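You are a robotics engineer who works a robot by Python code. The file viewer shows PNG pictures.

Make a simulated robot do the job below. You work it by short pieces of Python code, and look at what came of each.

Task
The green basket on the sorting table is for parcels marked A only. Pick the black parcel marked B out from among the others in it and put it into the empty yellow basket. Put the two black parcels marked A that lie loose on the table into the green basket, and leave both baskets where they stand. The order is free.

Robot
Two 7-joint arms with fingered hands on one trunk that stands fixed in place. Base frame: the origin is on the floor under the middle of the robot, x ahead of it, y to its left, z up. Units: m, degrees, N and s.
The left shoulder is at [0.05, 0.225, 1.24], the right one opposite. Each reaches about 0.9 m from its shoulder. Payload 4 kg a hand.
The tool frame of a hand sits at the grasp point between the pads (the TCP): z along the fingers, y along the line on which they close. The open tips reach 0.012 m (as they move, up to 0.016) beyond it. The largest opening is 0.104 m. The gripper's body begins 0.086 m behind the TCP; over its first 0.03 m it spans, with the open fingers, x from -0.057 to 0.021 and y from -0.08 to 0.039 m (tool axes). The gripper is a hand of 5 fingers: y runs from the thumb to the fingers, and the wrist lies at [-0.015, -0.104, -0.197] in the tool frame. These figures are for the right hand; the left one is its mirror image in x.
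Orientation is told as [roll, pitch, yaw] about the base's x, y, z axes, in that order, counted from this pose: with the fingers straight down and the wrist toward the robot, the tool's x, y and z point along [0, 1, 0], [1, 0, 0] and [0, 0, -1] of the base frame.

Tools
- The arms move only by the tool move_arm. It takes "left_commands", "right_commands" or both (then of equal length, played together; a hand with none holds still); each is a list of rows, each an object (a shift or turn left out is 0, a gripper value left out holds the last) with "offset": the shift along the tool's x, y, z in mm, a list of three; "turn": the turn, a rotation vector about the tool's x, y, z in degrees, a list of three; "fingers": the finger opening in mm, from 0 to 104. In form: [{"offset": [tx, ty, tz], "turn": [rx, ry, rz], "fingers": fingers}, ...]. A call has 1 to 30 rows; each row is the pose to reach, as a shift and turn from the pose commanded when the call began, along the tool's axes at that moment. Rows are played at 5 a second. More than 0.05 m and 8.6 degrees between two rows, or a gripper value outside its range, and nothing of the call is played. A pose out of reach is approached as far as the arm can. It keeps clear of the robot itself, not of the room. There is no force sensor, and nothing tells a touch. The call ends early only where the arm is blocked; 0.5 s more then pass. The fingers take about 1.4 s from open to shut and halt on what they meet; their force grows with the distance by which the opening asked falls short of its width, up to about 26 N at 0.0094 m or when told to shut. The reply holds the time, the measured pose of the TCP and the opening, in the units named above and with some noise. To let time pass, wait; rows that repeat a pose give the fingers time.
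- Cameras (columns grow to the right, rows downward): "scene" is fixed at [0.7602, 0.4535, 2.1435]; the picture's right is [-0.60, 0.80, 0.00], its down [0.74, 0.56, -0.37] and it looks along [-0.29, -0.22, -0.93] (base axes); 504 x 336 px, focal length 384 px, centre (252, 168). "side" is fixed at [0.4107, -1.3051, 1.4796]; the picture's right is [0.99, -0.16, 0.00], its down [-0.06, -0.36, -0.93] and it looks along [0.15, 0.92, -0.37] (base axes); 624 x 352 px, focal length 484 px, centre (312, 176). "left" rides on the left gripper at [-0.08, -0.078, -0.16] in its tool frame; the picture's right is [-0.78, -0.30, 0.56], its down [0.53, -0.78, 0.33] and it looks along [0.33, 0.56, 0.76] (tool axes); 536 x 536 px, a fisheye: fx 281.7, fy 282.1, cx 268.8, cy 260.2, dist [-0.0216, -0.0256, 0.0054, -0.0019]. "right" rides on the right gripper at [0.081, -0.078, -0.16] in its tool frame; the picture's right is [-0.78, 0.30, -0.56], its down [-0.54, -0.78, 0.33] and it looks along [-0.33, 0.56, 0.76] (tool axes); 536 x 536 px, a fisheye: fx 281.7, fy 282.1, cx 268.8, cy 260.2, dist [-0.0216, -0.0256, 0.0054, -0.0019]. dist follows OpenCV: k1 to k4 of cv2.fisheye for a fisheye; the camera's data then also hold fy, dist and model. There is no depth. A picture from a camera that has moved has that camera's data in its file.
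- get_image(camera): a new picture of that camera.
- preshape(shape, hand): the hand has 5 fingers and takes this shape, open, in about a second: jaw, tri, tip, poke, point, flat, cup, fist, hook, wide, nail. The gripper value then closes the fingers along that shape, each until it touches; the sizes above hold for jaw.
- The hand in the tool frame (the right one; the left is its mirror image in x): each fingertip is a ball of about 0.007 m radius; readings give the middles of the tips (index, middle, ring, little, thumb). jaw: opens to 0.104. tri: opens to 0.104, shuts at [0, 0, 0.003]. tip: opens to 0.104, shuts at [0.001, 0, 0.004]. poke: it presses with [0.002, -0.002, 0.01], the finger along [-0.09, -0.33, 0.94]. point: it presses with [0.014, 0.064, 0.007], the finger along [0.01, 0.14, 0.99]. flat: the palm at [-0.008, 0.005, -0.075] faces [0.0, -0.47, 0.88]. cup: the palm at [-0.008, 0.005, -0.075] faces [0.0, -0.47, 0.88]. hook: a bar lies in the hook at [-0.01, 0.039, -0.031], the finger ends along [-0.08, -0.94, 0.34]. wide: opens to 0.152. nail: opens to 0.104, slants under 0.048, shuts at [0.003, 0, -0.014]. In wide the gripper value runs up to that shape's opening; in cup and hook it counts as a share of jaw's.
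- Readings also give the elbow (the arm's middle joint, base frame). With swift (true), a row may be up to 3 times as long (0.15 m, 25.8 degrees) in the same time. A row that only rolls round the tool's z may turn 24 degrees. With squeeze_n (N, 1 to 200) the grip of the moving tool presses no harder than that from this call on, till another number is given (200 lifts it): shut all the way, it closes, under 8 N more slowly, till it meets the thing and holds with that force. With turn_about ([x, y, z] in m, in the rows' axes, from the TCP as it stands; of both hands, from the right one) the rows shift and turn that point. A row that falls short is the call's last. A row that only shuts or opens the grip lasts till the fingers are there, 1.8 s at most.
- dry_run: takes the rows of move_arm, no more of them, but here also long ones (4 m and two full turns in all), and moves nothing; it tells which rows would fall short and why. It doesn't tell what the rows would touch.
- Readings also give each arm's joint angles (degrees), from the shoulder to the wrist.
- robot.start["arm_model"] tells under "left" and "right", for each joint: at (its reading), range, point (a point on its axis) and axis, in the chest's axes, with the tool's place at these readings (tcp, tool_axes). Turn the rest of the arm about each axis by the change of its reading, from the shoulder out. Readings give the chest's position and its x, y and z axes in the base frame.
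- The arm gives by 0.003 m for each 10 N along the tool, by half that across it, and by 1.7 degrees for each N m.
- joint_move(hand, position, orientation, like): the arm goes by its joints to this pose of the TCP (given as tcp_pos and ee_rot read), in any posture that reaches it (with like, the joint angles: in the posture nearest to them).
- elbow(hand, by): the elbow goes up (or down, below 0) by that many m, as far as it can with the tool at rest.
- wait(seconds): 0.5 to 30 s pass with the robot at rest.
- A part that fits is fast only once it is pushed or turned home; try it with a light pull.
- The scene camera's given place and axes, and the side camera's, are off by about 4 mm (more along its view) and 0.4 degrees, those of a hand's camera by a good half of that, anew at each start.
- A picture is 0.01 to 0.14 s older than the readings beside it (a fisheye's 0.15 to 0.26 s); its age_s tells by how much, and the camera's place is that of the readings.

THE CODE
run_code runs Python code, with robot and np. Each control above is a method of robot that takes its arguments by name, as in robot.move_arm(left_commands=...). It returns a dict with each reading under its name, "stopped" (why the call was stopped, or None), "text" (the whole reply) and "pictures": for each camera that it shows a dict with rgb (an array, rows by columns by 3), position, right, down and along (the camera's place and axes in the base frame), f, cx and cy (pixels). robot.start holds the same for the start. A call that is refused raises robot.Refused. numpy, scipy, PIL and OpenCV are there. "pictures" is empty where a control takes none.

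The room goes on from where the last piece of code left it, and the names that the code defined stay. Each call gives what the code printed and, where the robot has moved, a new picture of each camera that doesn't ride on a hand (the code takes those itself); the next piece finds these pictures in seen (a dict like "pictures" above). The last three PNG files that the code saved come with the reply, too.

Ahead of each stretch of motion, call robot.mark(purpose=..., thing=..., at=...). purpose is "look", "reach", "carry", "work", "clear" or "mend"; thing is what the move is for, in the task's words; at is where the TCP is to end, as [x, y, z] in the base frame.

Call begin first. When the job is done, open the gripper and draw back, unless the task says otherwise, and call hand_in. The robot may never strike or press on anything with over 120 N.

Request:
begin()

```text
The code runs in /workdir/runs/start0.
time_s: 0.0
left_tcp_pos: [0.4182, 0.5081, 1.0856]
left_ee_rot: [0.0, 0.0, 26.5]
left_gripper_width: 0.1037
left_shape: jaw
left_fingertips: [[-0.0058, 0.0581, 0.0027], [0.0106, 0.0594, 0.0039], [0.0276, 0.0603, -0.0006], [0.0431, 0.0561, -0.0193], [0.0001, -0.0592, 0.0019]]
left_joint angles: [-15.5, 69.8, 37.9, 121.2, 57.2, -90.4, 40.0]
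left_elbow: [0.0369, 0.5586, 1.1304]
right_tcp_pos: [0.4284, -0.5754, 1.0985]
right_ee_rot: [0.0, 0.0, 0.0]
right_gripper_width: 0.1037
right_shape: jaw
right_fingertips: [[0.0061, 0.0578, 0.0028], [-0.0111, 0.0588, 0.0039], [-0.0283, 0.0593, 0.0004], [-0.0419, 0.0568, -0.0193], [-0.0002, -0.059, 0.0026]]
right_joint angles: [56.3, 105.3, -55.3, 101.9, 99.2, -53.1, -0.9]
right_elbow: [-0.0057, -0.5676, 1.2935]
chest position: [0.0001, 0.0009, 1.2399]
chest axes: [[1.0, 0.0, 0.0], [0.0, 1.0, 0.0], [0.0, 0.0, 1.0]]
at 0 s; pictures: scene, side
```

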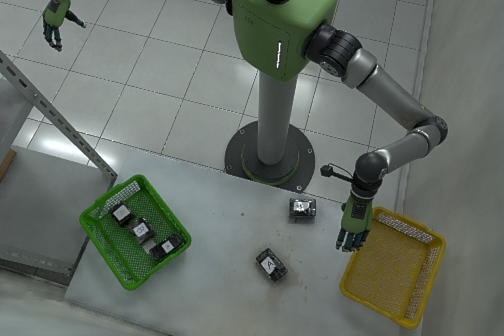

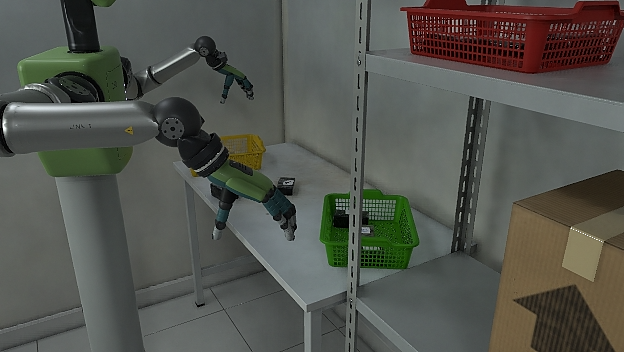

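```python
import numpy as np, cv2
from PIL import Image
S=robot.start
print(S.keys())
for k,v in S['pictures'].items():
    print(k,{a:(b if a!='rgb' else b.shape) for a,b in v.items()})
print(S['arm_model'])
def up(img,box,s,name):
    im=Image.fromarray(img).crop(box); im=im.resize((im.width*s,im.height*s),Image.BICUBIC); im.save(name)
sc=S['pictures']['scene']['rgb']
up(sc,(60,150,460,336),4,'a.png')
L=robot.get_image(camera='left'); R=robot.get_image(camera='right')
print(L.keys())
l=L['pictures']['left']; r=R['pictures']['right']
print({a:(b if a!='rgb' else b.shape) for a,b in l.items()})
up(l['rgb'],(0,0,536,536),2,'l.png');up(r['rgb'],(0,0,536,536),2,'r.png')
```

```text
dict_keys(['stopped', 'text', 'time_s', 'left_tcp_pos', 'left_ee_rot', 'left_gripper_width', 'left_shape', 'left_fingertips', 'left_joint angles', 'left_elbow', 'right_tcp_pos', 'right_ee_rot', 'right_gripper_width', 'right_shape', 'right_fingertips', 'right_joint angles', 'right_elbow', 'chest position', 'chest axes', 'pictures', 'arm_model'])
scene {'position': array([0.7602, 0.4535, 2.1435]), 'right': array([-0.6004,  0.7997,  0.    ]), 'down': array([ 0.7444,  0.5588, -0.3656]), 'along': array([-0.2924, -0.2195, -0.9308]), 'f': 384.0, 'cx': 252.0, 'cy': 168.0, 'age_s': 0.085, 'rgb': (336, 504, 3)}
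right {'position': array([ 0.3499, -0.4959,  1.2576]), 'right': array([ 0.2957, -0.7759,  0.5572]), 'down': array([-0.7761, -0.5352, -0.3334]), 'along': array([ 0.557 , -0.3338, -0.7605]), 'f': 281.7, 'cx': 268.8, 'cy': 260.2, 'fy': 282.1, 'dist': array([-0.0216, -0.0256,  0.0054, -0.0019]), 'model': 'fisheye', 'age_s': 0.2, 'rgb': (536, 536, 3)}
left {'position': array([0.3829, 0.4013, 1.245 ]), 'right': array([ 0.0805, -0.8271, -0.5561]), 'down': array([-0.9339,  0.1324, -0.3321]), 'along': array([ 0.3484,  0.5462, -0.7618]), 'f': 281.7, 'cx': 268.8, 'cy': 260.2, 'fy': 282.1, 'dist': array([-0.0216, -0.0256,  0.0054, -0.0019]), 'model': 'fisheye', 'age_s': 0.201, 'rgb': (536, 536, 3)}
side {'position': array([ 0.4107, -1.3051,  1.4796]), 'right': array([ 0.987 , -0.1607,  0.    ]), 'down': array([-0.0591, -0.3627, -0.93  ]), 'along': array([ 0.1495,  0.9179, -0.3675]), 'f': 483.6, 'cx': 312.0, 'cy': 176.0, 'age_s': 0.083, 'rgb': (352, 624, 3)}
{'left': {'at': [-15.52, 69.81, 37.9, 121.22, 57.16, -90.44, 40.04], 'range': [[-66.0, 170.0], [-23.0, 147.0], [-147.0, 147.0], [2.0, 144.0], [-164.0, 164.0], [-115.0, 115.0], [-172.0, 172.0]], 'point': [[0.05, 0.155, 0.0], [0.05, 0.225, 0.0], [0.0403, 0.3235, -0.0349], [0.036, 0.5577, -0.1095], [0.1315, 0.5438, -0.0623], [0.3178, 0.4753, 0.0425], [0.3474, 0.49, -0.0015]], 'axis': [[0.0, -1.0, 0.0], [0.9635, 0.0, -0.2676], [0.0923, -0.9386, 0.3325], [0.3937, -0.2723, -0.878], [-0.83, 0.3052, -0.4669], [-0.1184, -0.9144, -0.3871], [-0.5386, -0.2684, 0.7987]], 'slides': [False, False, False, False, False, False, False], 'tcp': [0.4179, 0.5084, -0.1548], 'tool_axes': [[-0.4461, 0.895, 0.0], [0.895, 0.4461, -0.0001], [-0.0001, -0.0001, -1.0]]}, 'right': {'at': [56.26, 105.28, -55.35, 101.92, 99.17, -53.07, -0.93], 'range': [[-66.0, 170.0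], [-23.0, 147.0], [-147.0, 147.0], [2.0, 144.0], [-164.0, 164.0], [-115.0, 115.0], [-172.0, 172.0]], 'point': [[0.05, -0.155, 0.0], [0.05, -0.225, 0.0], [0.027, -0.3263, 0.0154], [-0.0072, -0.567, 0.0519], [0.0982, -0.5881, 0.055], [0.3226, -0.591, 0.0552], [0.3556, -0.591, 0.0113]], 'axis': [[0.0, -1.0, 0.0], [-0.5554, 0.0, -0.8316], [-0.2191, -0.9647, 0.1463], [0.0008, 0.1498, 0.9887], [0.9999, -0.0128, 0.0011], [-0.0128, -0.9999, -0.0097], [0.6018, 0.0, -0.7987]], 'slides': [False, False, False, False, False, False, False], 'tcp': [0.427, -0.576, -0.142], 'tool_axes': [[-0.0003, 1.0, -0.0001], [1.0, 0.0003, 0.0], [0.0, -0.0001, -1.0]]}}
dict_keys(['stopped', 'text', 'taken', 'pictures'])
{'position': array([0.3829, 0.4013, 1.245 ]), 'right': array([ 0.0805, -0.8271, -0.5561]), 'down': array([-0.9339,  0.1324, -0.3321]), 'along': array([ 0.3484,  0.5462, -0.7618]), 'f': 281.7, 'cx': 268.8, 'cy': 260.2, 'fy': 282.1, 'dist': array([-0.0216, -0.0256,  0.0054, -0.0019]), 'model': 'fisheye', 'age_s': 0.201, 'rgb': (536, 536, 3)}
at 0 s; pictures: a.png, l.png, r.png
```

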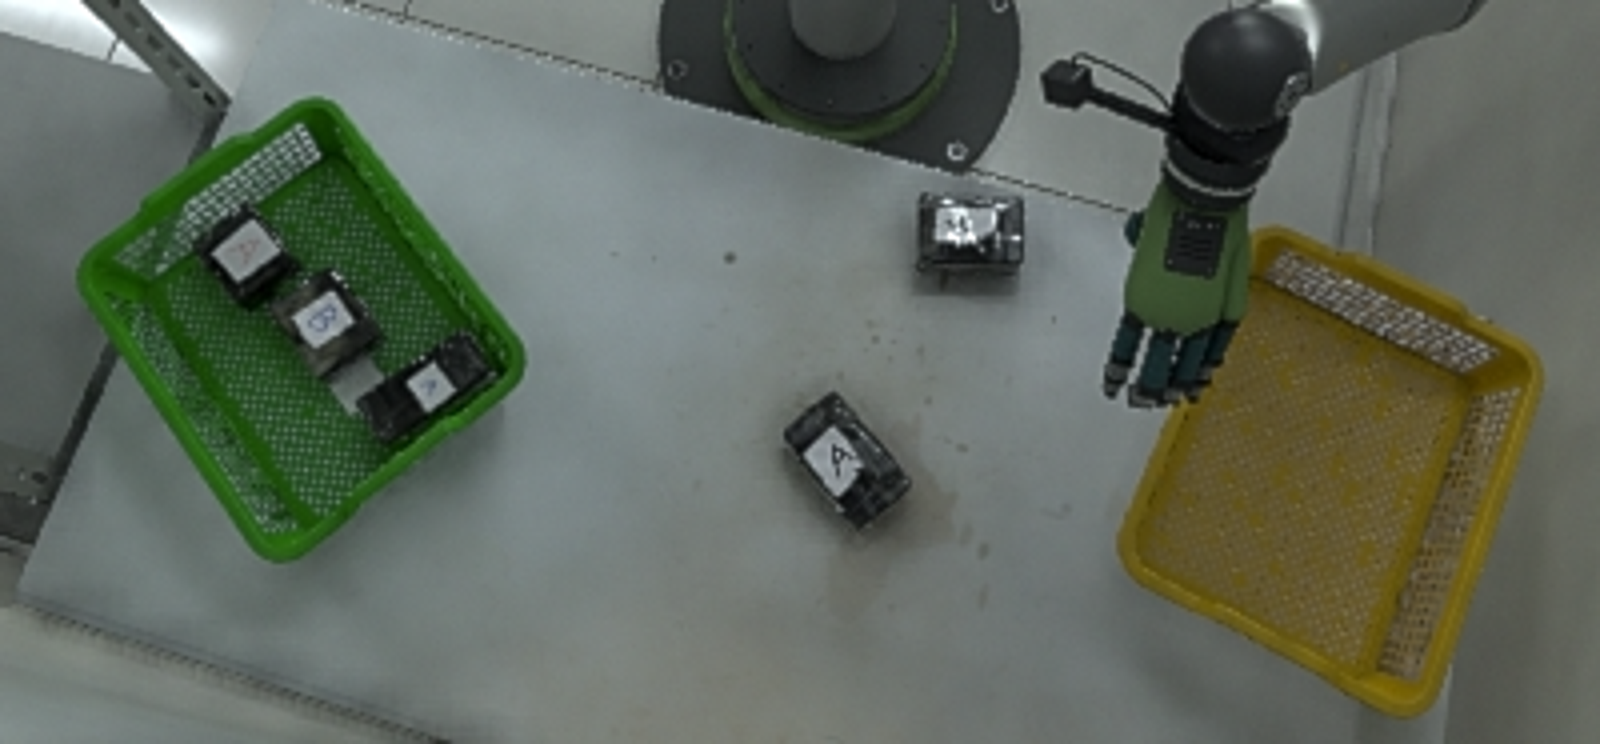

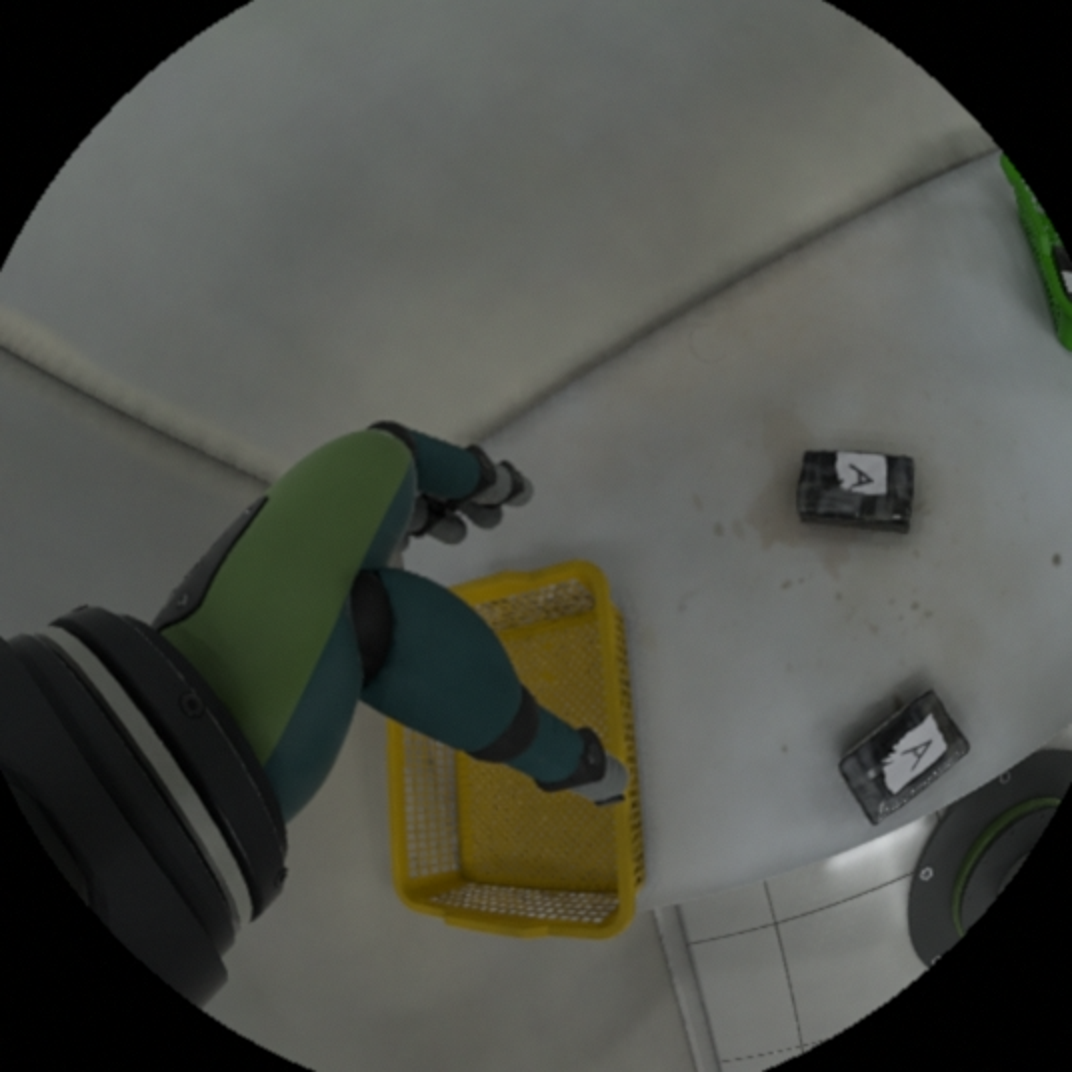

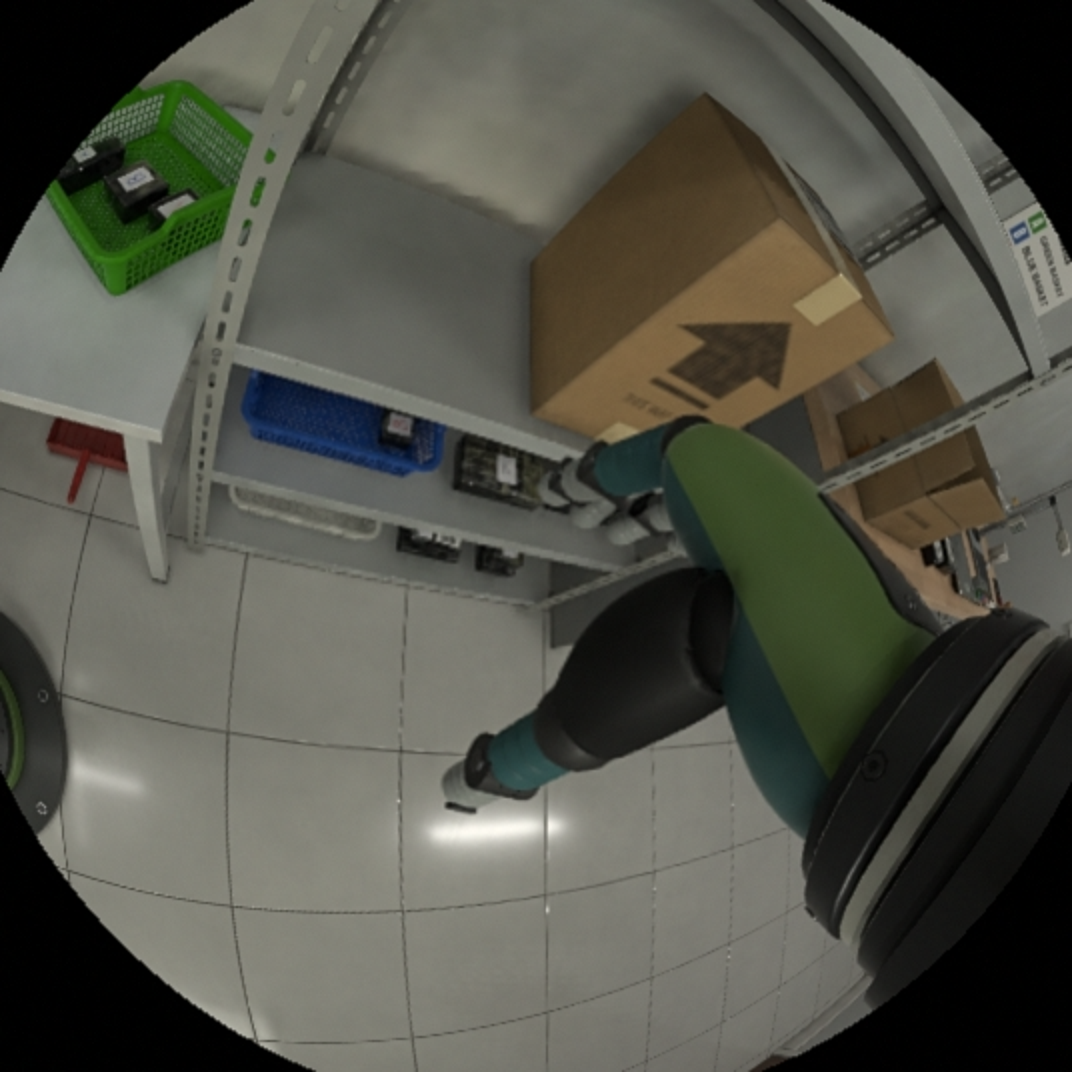

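```python
from scipy.spatial.transform import Rotation as Rot
from PIL import ImageDraw
def ray(c,u,v):
    if c.get('model')=='fisheye':
        K=np.array([[c['f'],0,c['cx']],[0,c['fy'],c['cy']],[0,0,1]])
        x=(u-c['cx'])/c['f'];y=(v-c['cy'])/c['fy'];td=np.hypot(x,y);t=td;k=c['dist']
        for i in range(30): t=td/(1+k[0]*t**2+k[1]*t**4+k[2]*t**6+k[3]*t**8)
        d=np.array([x/td*np.sin(t),y/td*np.sin(t),np.cos(t)])
    else: d=np.array([(u-c['cx'])/c['f'],(v-c['cy'])/c['f'],1])
    d=d[0]*c['right']+d[1]*c['down']+d[2]*c['along'];return np.array(c['position']),d/np.linalg.norm(d)
def proj(c,P):
    q=np.asarray(P,float)-c['position'];x,y,z=q@c['right'],q@c['down'],q@c['along']
    if c.get('model')=='fisheye':
        r=np.hypot(x,y);t=np.arctan2(r,z);k=c['dist'];td=t*(1+k[0]*t**2+k[1]*t**4+k[2]*t**6+k[3]*t**8)
        return np.stack([c['cx']+c['f']*td*x/r,c['cy']+c['fy']*td*y/r],-1)
    return np.stack([c['cx']+c['f']*x/z,c['cy']+c['f']*y/z],-1)
def onz(c,u,v,z):
    o,d=ray(c,u,v);return o+d*(z-o[2])/d[2]
def tri(*obs):
    A=np.zeros((3,3));b=np.zeros(3);rs=[ray(*o) for o in obs]
    for o,d in rs:
        M=np.eye(3)-np.outer(d,d);A+=M;b+=M@o
    P=np.linalg.solve(A,b)
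    return P.round(4),[round(float(np.linalg.norm(np.cross(P-o,d))),4) for o,d in rs]
def avg(cam,n=6):
    ps=[robot.get_image(camera=cam)['pictures'][cam] for i in range(n)]
    c=dict(ps[-1]);c['rgb']=np.mean([p['rgb'] for p in ps],0).astype(np.uint8);return c
def zoom(c,box,s,name=None,gamma=0.7,grid=10):
    img=(255*(c['rgb']/255.)**gamma).astype(np.uint8)
    im=Image.fromarray(img).crop(box);im=im.resize((im.width*s,im.height*s),Image.BICUBIC)
    d=ImageDraw.Draw(im)
    if grid:
        for u in range((box[0]//grid+1)*grid,box[2],grid):
            X=(u-box[0]+.5)*s; d.line([X,0,X,8],fill='red');d.text((X+2,8),str(u),fill='red')
        for v in range((box[1]//grid+1)*grid,box[3],grid):
            Y=(v-box[1]+.5)*s; d.line([0,Y,8,Y],fill='red');d.text((10,Y-5),str(v),fill='red')
    if name: im.save(name)
    return im
sc0=avg('scene');sd0=avg('side');l0=avg('left');r0=avg('right')
zoom(sc0,(70,165,200,300),8,'a.png')
zoom(sd0,(180,120,440,290),5,'b.png')
zoom(r0,(10,30,150,160),8,'c.png')
```

```text
at 0 s; pictures: a.png, b.png, c.png
```

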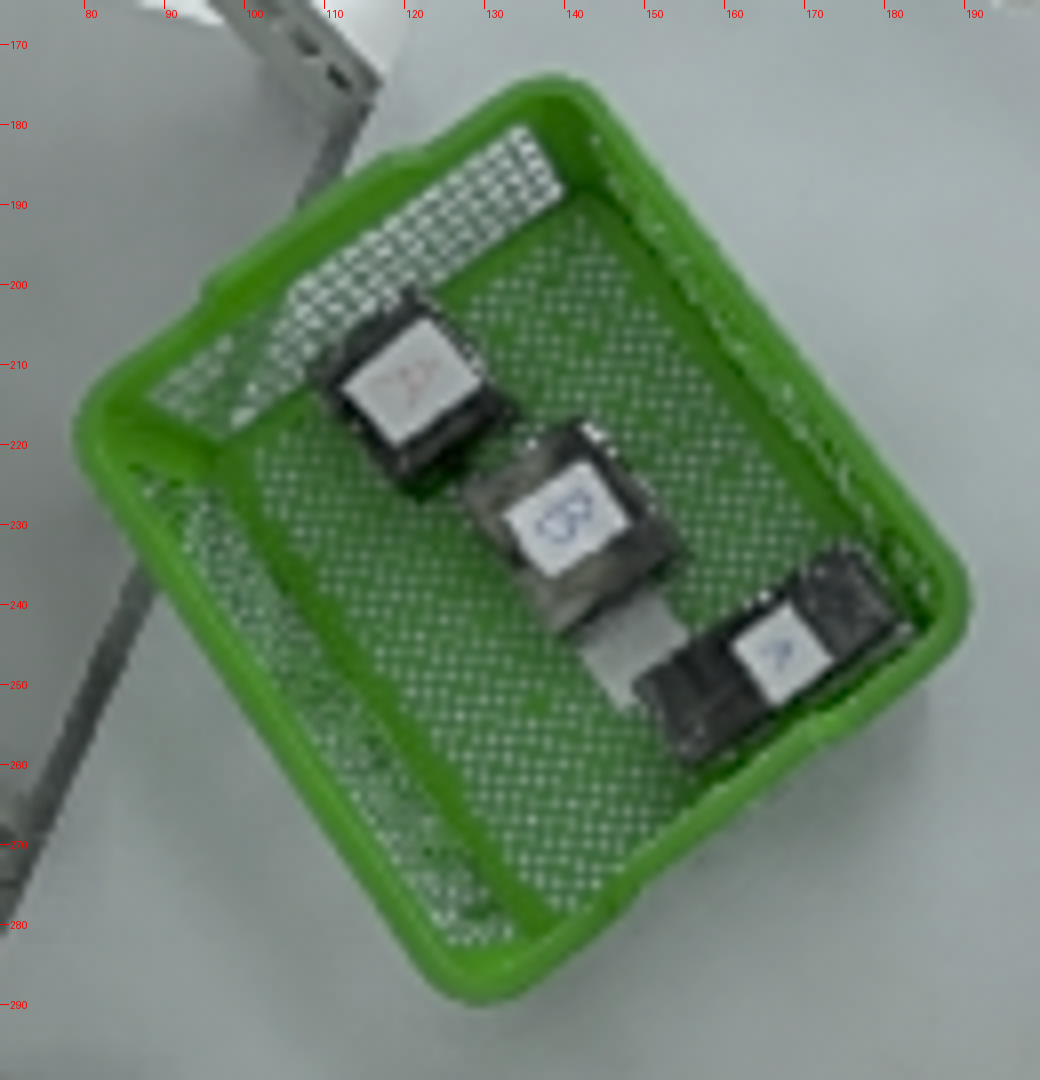

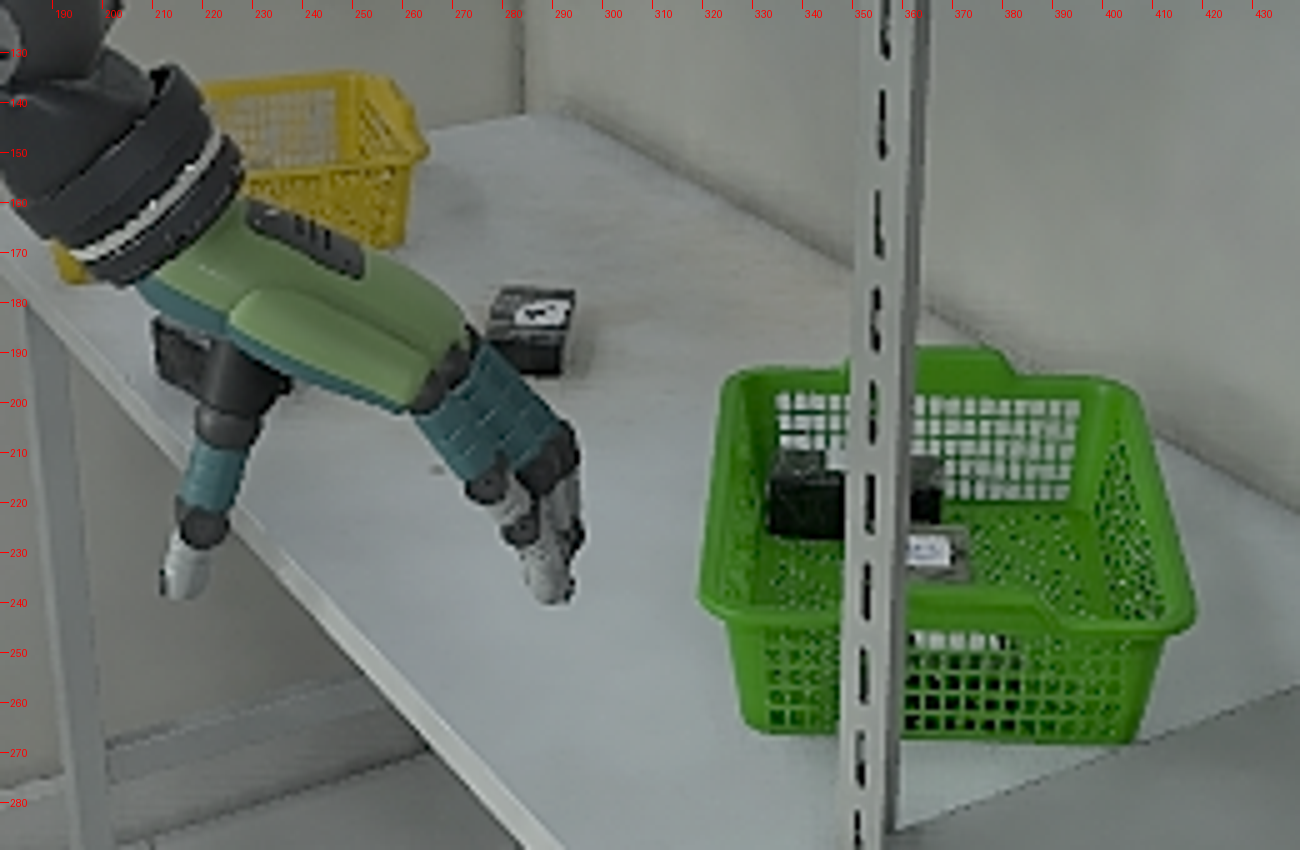

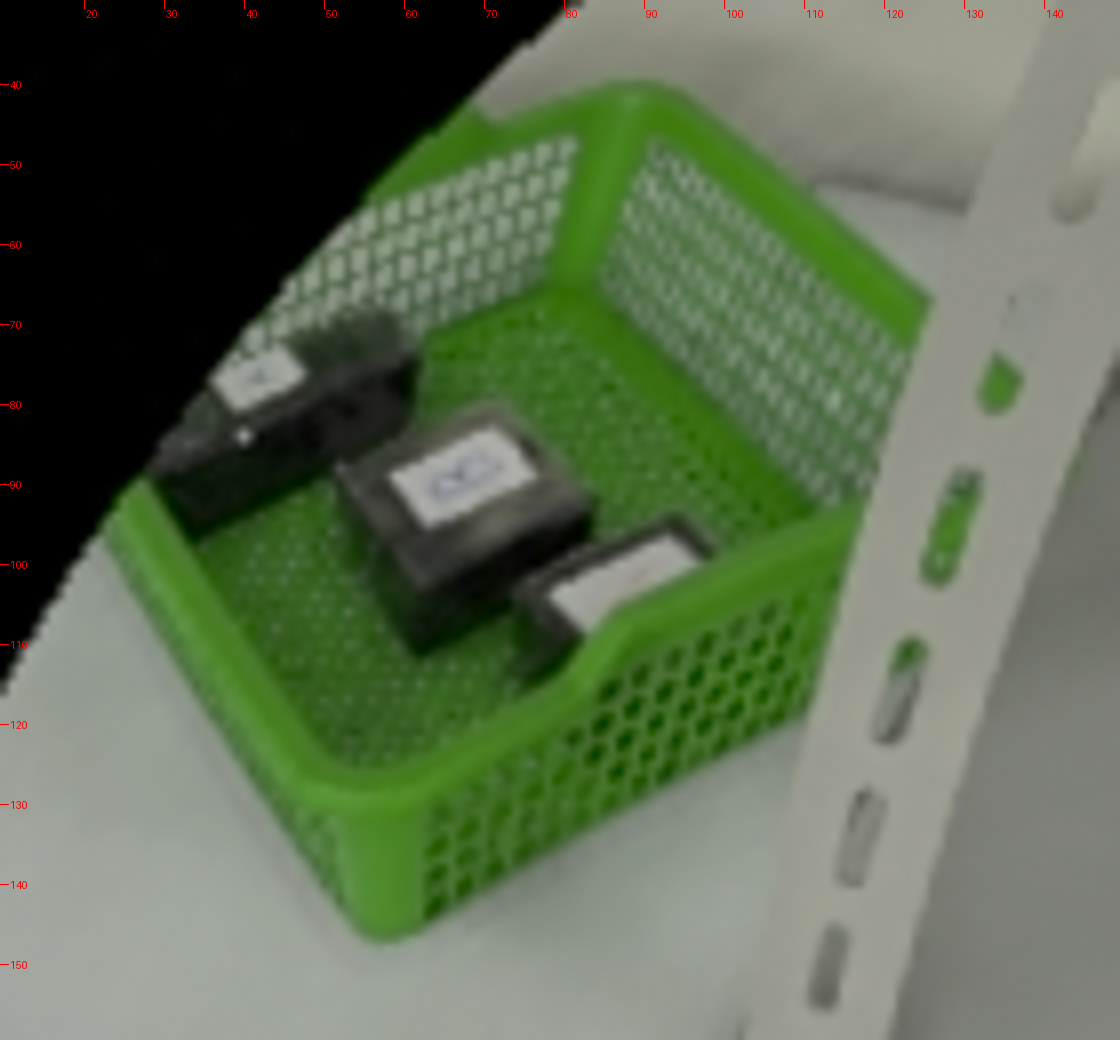

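```python
zoom(sc0,(240,185,335,295),10,'a.png')
zoom(l0,(385,210,505,425),5,'b.png')
zoom(sc0,(330,195,460,336),7,'c.png')
print('B label',tri((sc0,140.2,229.2),(r0,67.5,89),(sd0,364,229.5)))
print('A3 label',tri((sc0,167.3,246.2),(r0,41.7,76.7)))
print('A loose far',tri((sc0,268.5,265.5),(l0,430.5,236.5),(sd0,288,182)))
print('A loose near',tri((sc0,300,207),(l0,456.5,377)))
print('B corner',tri((sc0,142,217),(r0,62,103)),tri((sc0,154.5,232.7),(r0,51.5,88)),tri((sc0,139,243),(r0,71,80)),tri((sc0,127,225),(r0,83.5,92)))
```

```text
B label (array([ 0.7681, -0.0427,  0.7935]), [0.0065, 0.0037, 0.0081])
A3 label (array([0.7503, 0.0766, 0.8032]), [0.0015, 0.0015])
A loose far (array([0.5915, 0.3962, 0.7803]), [0.0033, 0.0009, 0.0035])
A loose near (array([0.3542, 0.3666, 0.7969]), [0.0004, 0.0004])
B corner (array([ 0.7256, -0.0694,  0.7899]), [0.0008, 0.0008]) (array([0.7418, 0.0065, 0.7954]), [0.0016, 0.0016]) (array([ 0.8006, -0.0121,  0.7946]), [0.0006, 0.0006]) (array([ 0.7807, -0.0898,  0.7992]), [0.0025, 0.0025])
at 0 s; pictures: a.png, b.png, c.png
```

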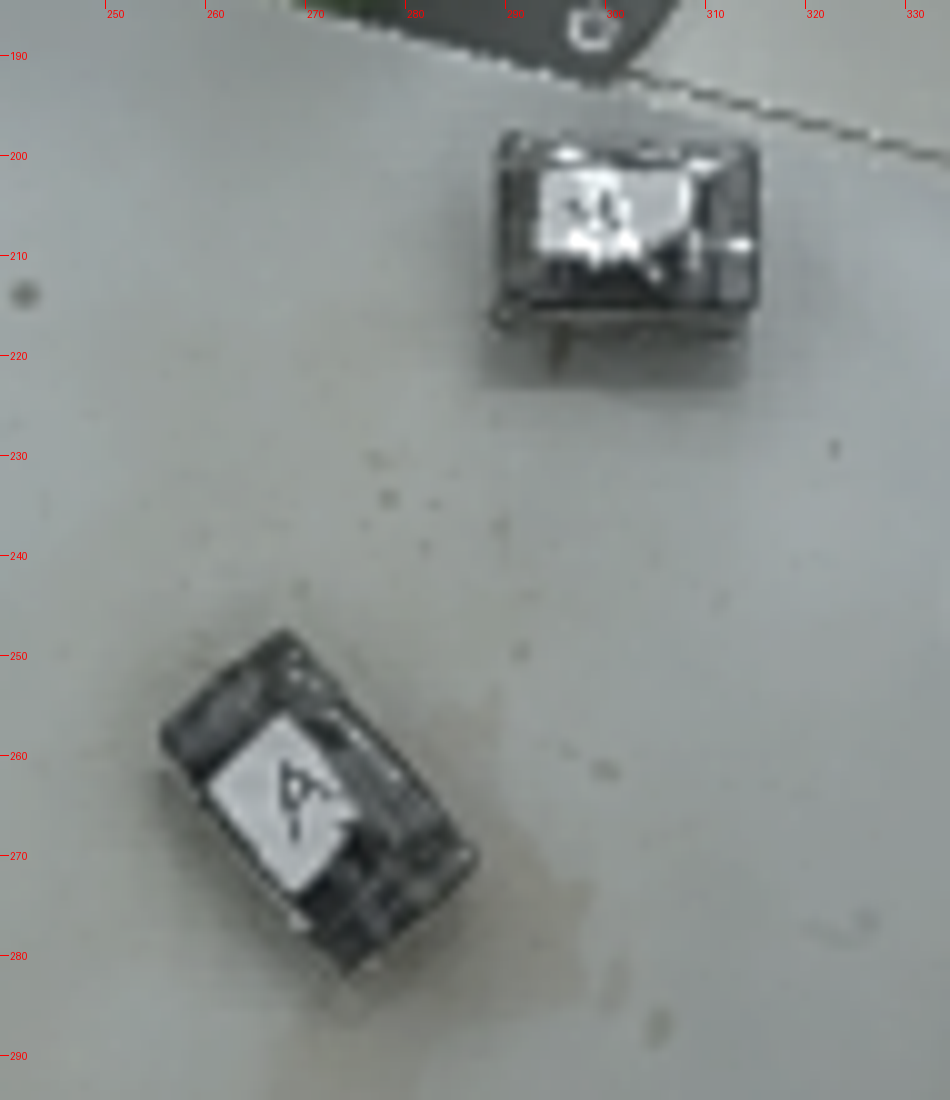

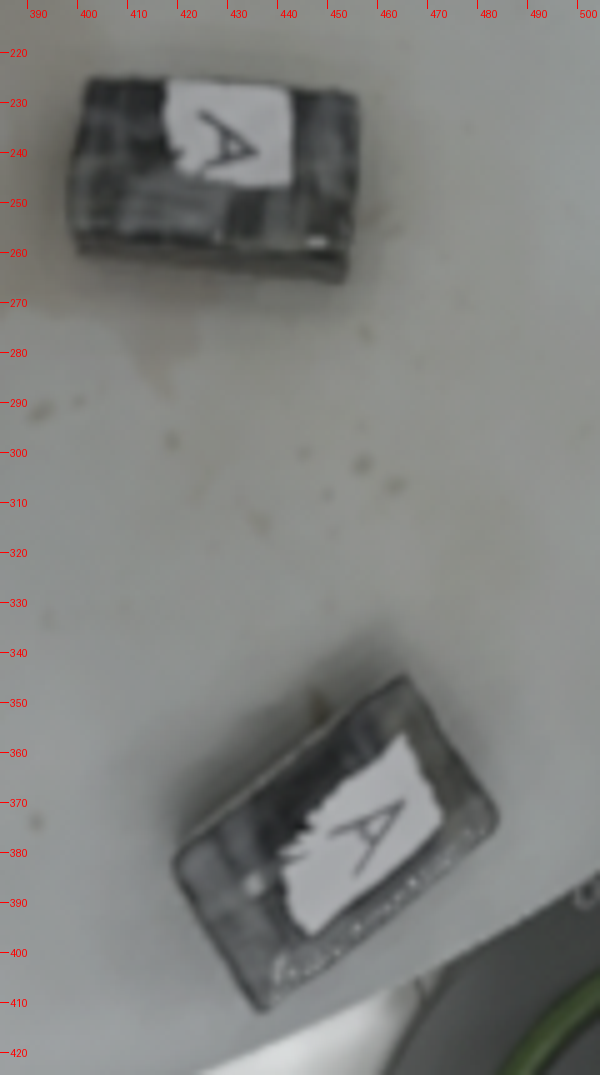

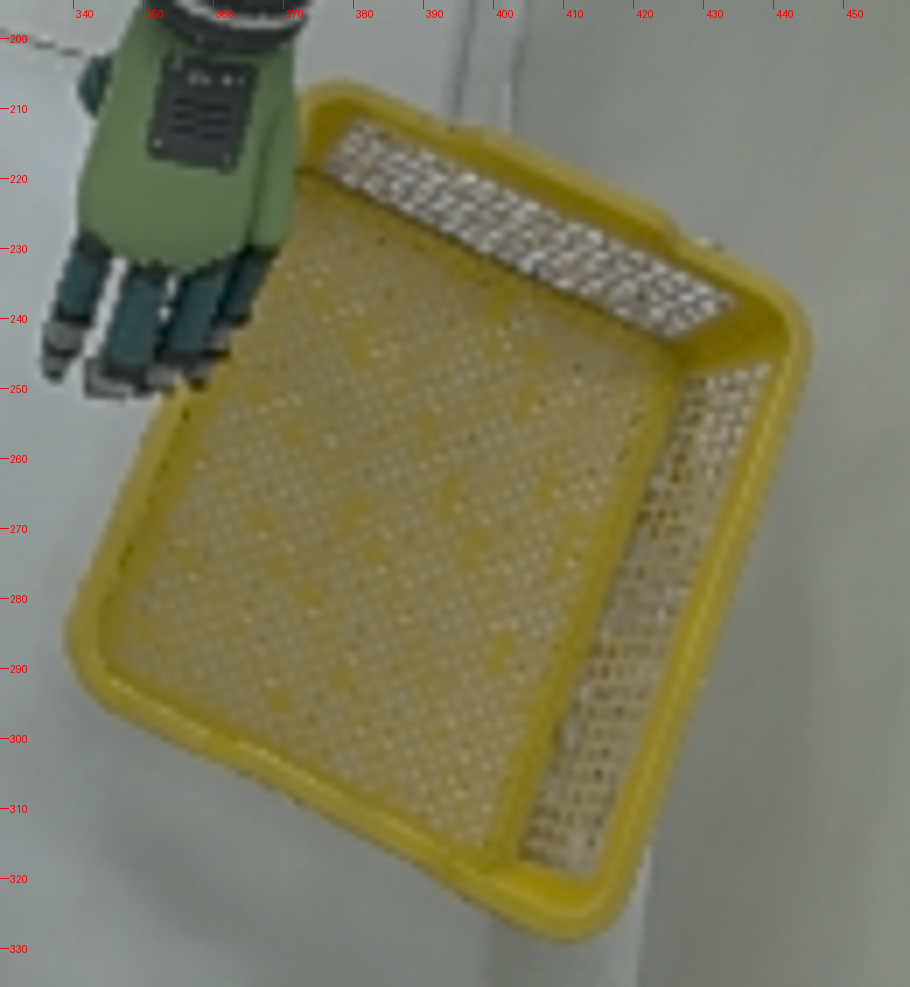

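```python
print('spots',tri((sc0,242,214),(l0,528,279.5),(sd0,266.7,213.5)),tri((sc0,278.5,234.3),(l0,457,302.5)),tri((sc0,300,261.5),(l0,392.5,292)),tri((sc0,291.5,249.7),(l0,419,298)))
print('far A')
for a,b in [((255.5,258),(456.5,228.5)),((268,247.3),(455,259.5)),((287.5,270),(398,256.5)),((274,282),(402,225))]: print(tri((sc0,*a),(l0,*b)), onz(sc0,*a,.783).round(3), onz(l0,*b,.783).round(3))
print('near A')
for a,b in [((289.5,198),(484.5,373.5)),((315.3,198.7),(437,412)),((315.3,215),(419,382)),((289,214.5),(465.5,344.5))]: print(tri((sc0,*a),(l0,*b)), onz(sc0,*a,.795).round(3), onz(l0,*b,.795).round(3))
print('green rim')
print(tri((sc0,139,175.5),(r0,55,128),(sd0,321.5,240)))
print(tri((sc0,129.5,287.5),(r0,89,42),(sd0,404,197)))
print(tri((sc0,80.5,218),(sd0,416.5,243)))
print(tri((sc0,188.5,240),(sd0,326,195)))
print('green bottom')
print(tri((sc0,137.5,280),(r0,80,65.5)),tri((sd0,331,265.5),(r0,57,147)))
print('yellow rim')
print(tri((sc0,341,288),(l0,297.5,284.5),(sd0,263,150)))
print(tri((sc0,377,208),(l0,311,465)))
print(tri((sc0,443,241),(l0,202,449)))
print(tri((sc0,412,326.5),(sd0,250,135)))
print('yellow bottom',tri((sc0,426,245),(l0,232,438)))
zoom(l0,(180,260,340,480),5,'b.png')
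zoom(sd0,(150,110,310,220),8,'a.png')
```

```text
spots (array([0.4957, 0.206 , 0.7464]), [0.0044, 0.0021, 0.0028]) (array([0.4749, 0.3607, 0.7621]), [0.0014, 0.0014]) (array([0.5072, 0.4771, 0.7603]), [0.0013, 0.0013]) (array([0.4914, 0.4295, 0.7598]), [0.0011, 0.0011])
far A
(array([0.5955, 0.3457, 0.7865]), [0.0006, 0.0006]) [0.595 0.345 0.783] [0.597 0.346 0.783]
(array([0.54  , 0.3589, 0.7899]), [0.0006, 0.0006]) [0.539 0.358 0.783] [0.542 0.359 0.783]
(array([0.5615, 0.4588, 0.7863]), [0.0016, 0.0016]) [0.561 0.457 0.783] [0.562 0.461 0.783]
(array([0.6214, 0.4451, 0.783 ]), [0.0018, 0.0018]) [0.622 0.443 0.783] [0.621 0.447 0.783]
near A
(array([0.354 , 0.3196, 0.8103]), [0.0021, 0.0021]) [0.349 0.316 0.795] [0.354 0.319 0.795]
(array([0.309 , 0.395 , 0.8383]), [0.0, 0.0]) [0.294 0.393 0.795] [0.301 0.394 0.795]
(array([0.3528, 0.427 , 0.8196]), [0.0003, 0.0003]) [0.345 0.427 0.795] [0.351 0.428 0.795]
(array([0.402 , 0.3521, 0.8002]), [0.0016, 0.0016]) [0.4   0.35  0.795] [0.402 0.353 0.795]
green rim
(array([ 0.6225, -0.1659,  0.8375]), [0.0034, 0.0041, 0.0023])
(array([0.931 , 0.0759, 0.8353]), [0.007, 0.0036, 0.0093])
(array([ 0.864 , -0.2232,  0.8346]), [0.0069, 0.0069])
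(array([0.6907, 0.1299, 0.8347]), [0.0006, 0.0006])
green bottom
(array([0.8984, 0.0614, 0.7657]), [0.0005, 0.0005]) (array([ 0.6561, -0.1387,  0.7347]), [0.0006, 0.0006])
yellow rim
(array([0.5149, 0.6287, 0.8369]), [0.0034, 0.0007, 0.0028])
(array([0.1979, 0.5895, 0.8127]), [0.0012, 0.0012])
(array([0.17  , 0.8266, 0.8317]), [0.0006, 0.0006])
(array([0.4741, 0.8714, 0.8313]), [0.0006, 0.0006])
yellow bottom (array([0.1927, 0.8029, 0.766 ]), [0.0019, 0.0019])
at 0 s; pictures: b.png, a.png
```

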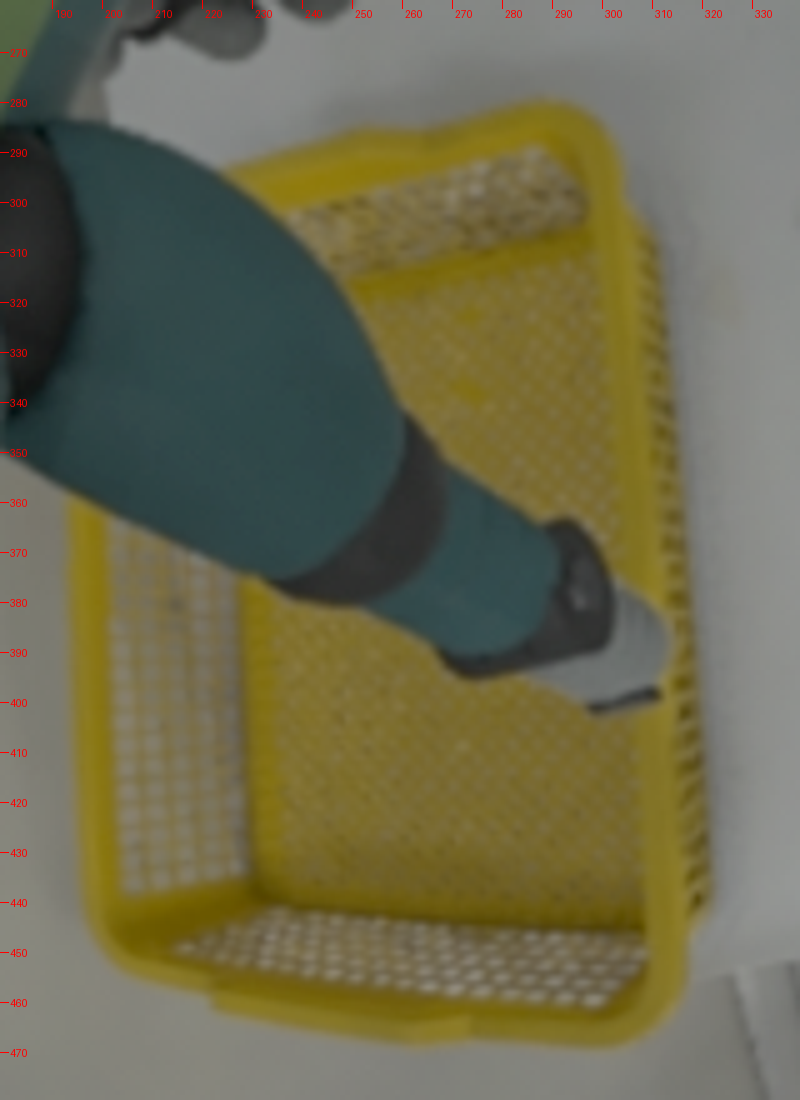

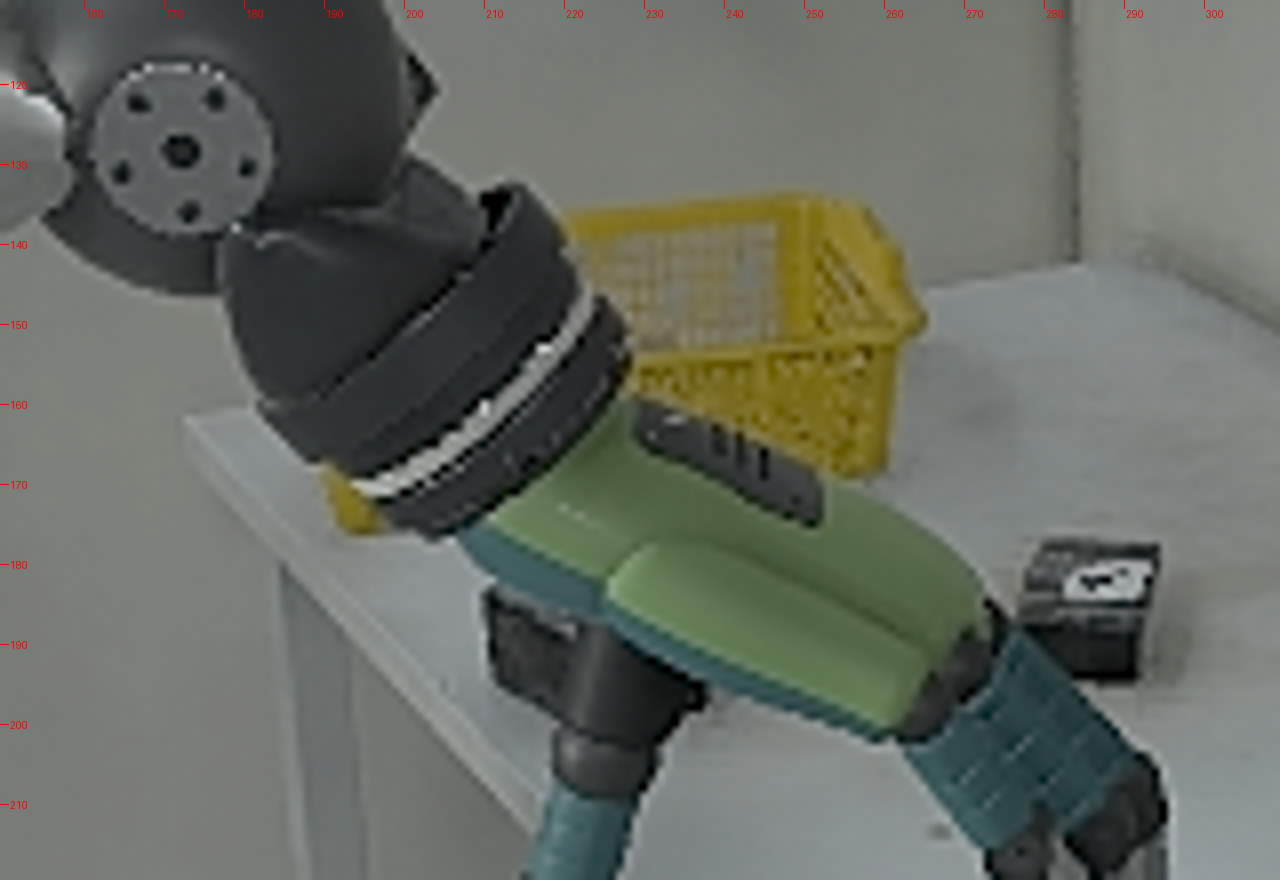

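```python
def rect(c,O,e1,e2,r1,r2,res=0.0005,name=None,gamma=.7,step=0.02):
    a=np.arange(r1[0],r1[1],res);b=np.arange(r2[0],r2[1],res)
    A,B=np.meshgrid(a,b)
    P=np.asarray(O)+A[...,None]*np.asarray(e1)+B[...,None]*np.asarray(e2)
    uv=proj(c,P).astype(np.float32)
    img=cv2.remap((255*(c['rgb']/255.)**gamma).astype(np.uint8),uv[...,0],uv[...,1],cv2.INTER_CUBIC)
    im=Image.fromarray(img);d=ImageDraw.Draw(im,'RGBA')
    for k in range(int(np.ceil(r1[0]/step)),int(r1[1]/step)+1):
        X=(k*step-r1[0])/res;d.line([X,0,X,im.height],fill=(255,0,0,60));d.text((X+2,2),'%d'%round(k*step*1000),fill='red')
    for k in range(int(np.ceil(r2[0]/step)),int(r2[1]/step)+1):
        Y=(k*step-r2[0])/res;d.line([0,Y,im.width,Y],fill=(255,0,0,60));d.text((2,Y+2),'%d'%round(k*step*1000),fill='red')
    if name: im.save(name)
    return im
sdd=dict(sd0)
tcpR=np.array([0.428,-0.5755,1.0985])
rect(sd0,tcpR+[0,-0.01,0],[1,0,0],[0,0,-1],(-.2,.12),(-.27,.04),res=0.0003,name='a.png')
ang=np.radians(-13);eu=np.array([np.cos(ang),np.sin(ang),0]);ev=np.array([-np.sin(ang),np.cos(ang),0])
GC=np.array([0.777,-0.046,0])
def hcat(ims,name):
    W=sum(i.width for i in ims);H=max(i.height for i in ims);o=Image.new('RGB',(W,H));x=0
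    for i in ims:o.paste(i,(x,0));x+=i.width
    o.save(name)
hcat([rect(sc0,GC+[0,0,z],ev,eu,(-.2,.2),(-.16,.16)) for z in (.795,.838)],'b.png')
hcat([rect(r0,GC+[0,0,z],ev,eu,(-.2,.2),(-.16,.16)) for z in (.795,.838)],'c.png')
```

```text
at 0 s; pictures: a.png, b.png, c.png
```

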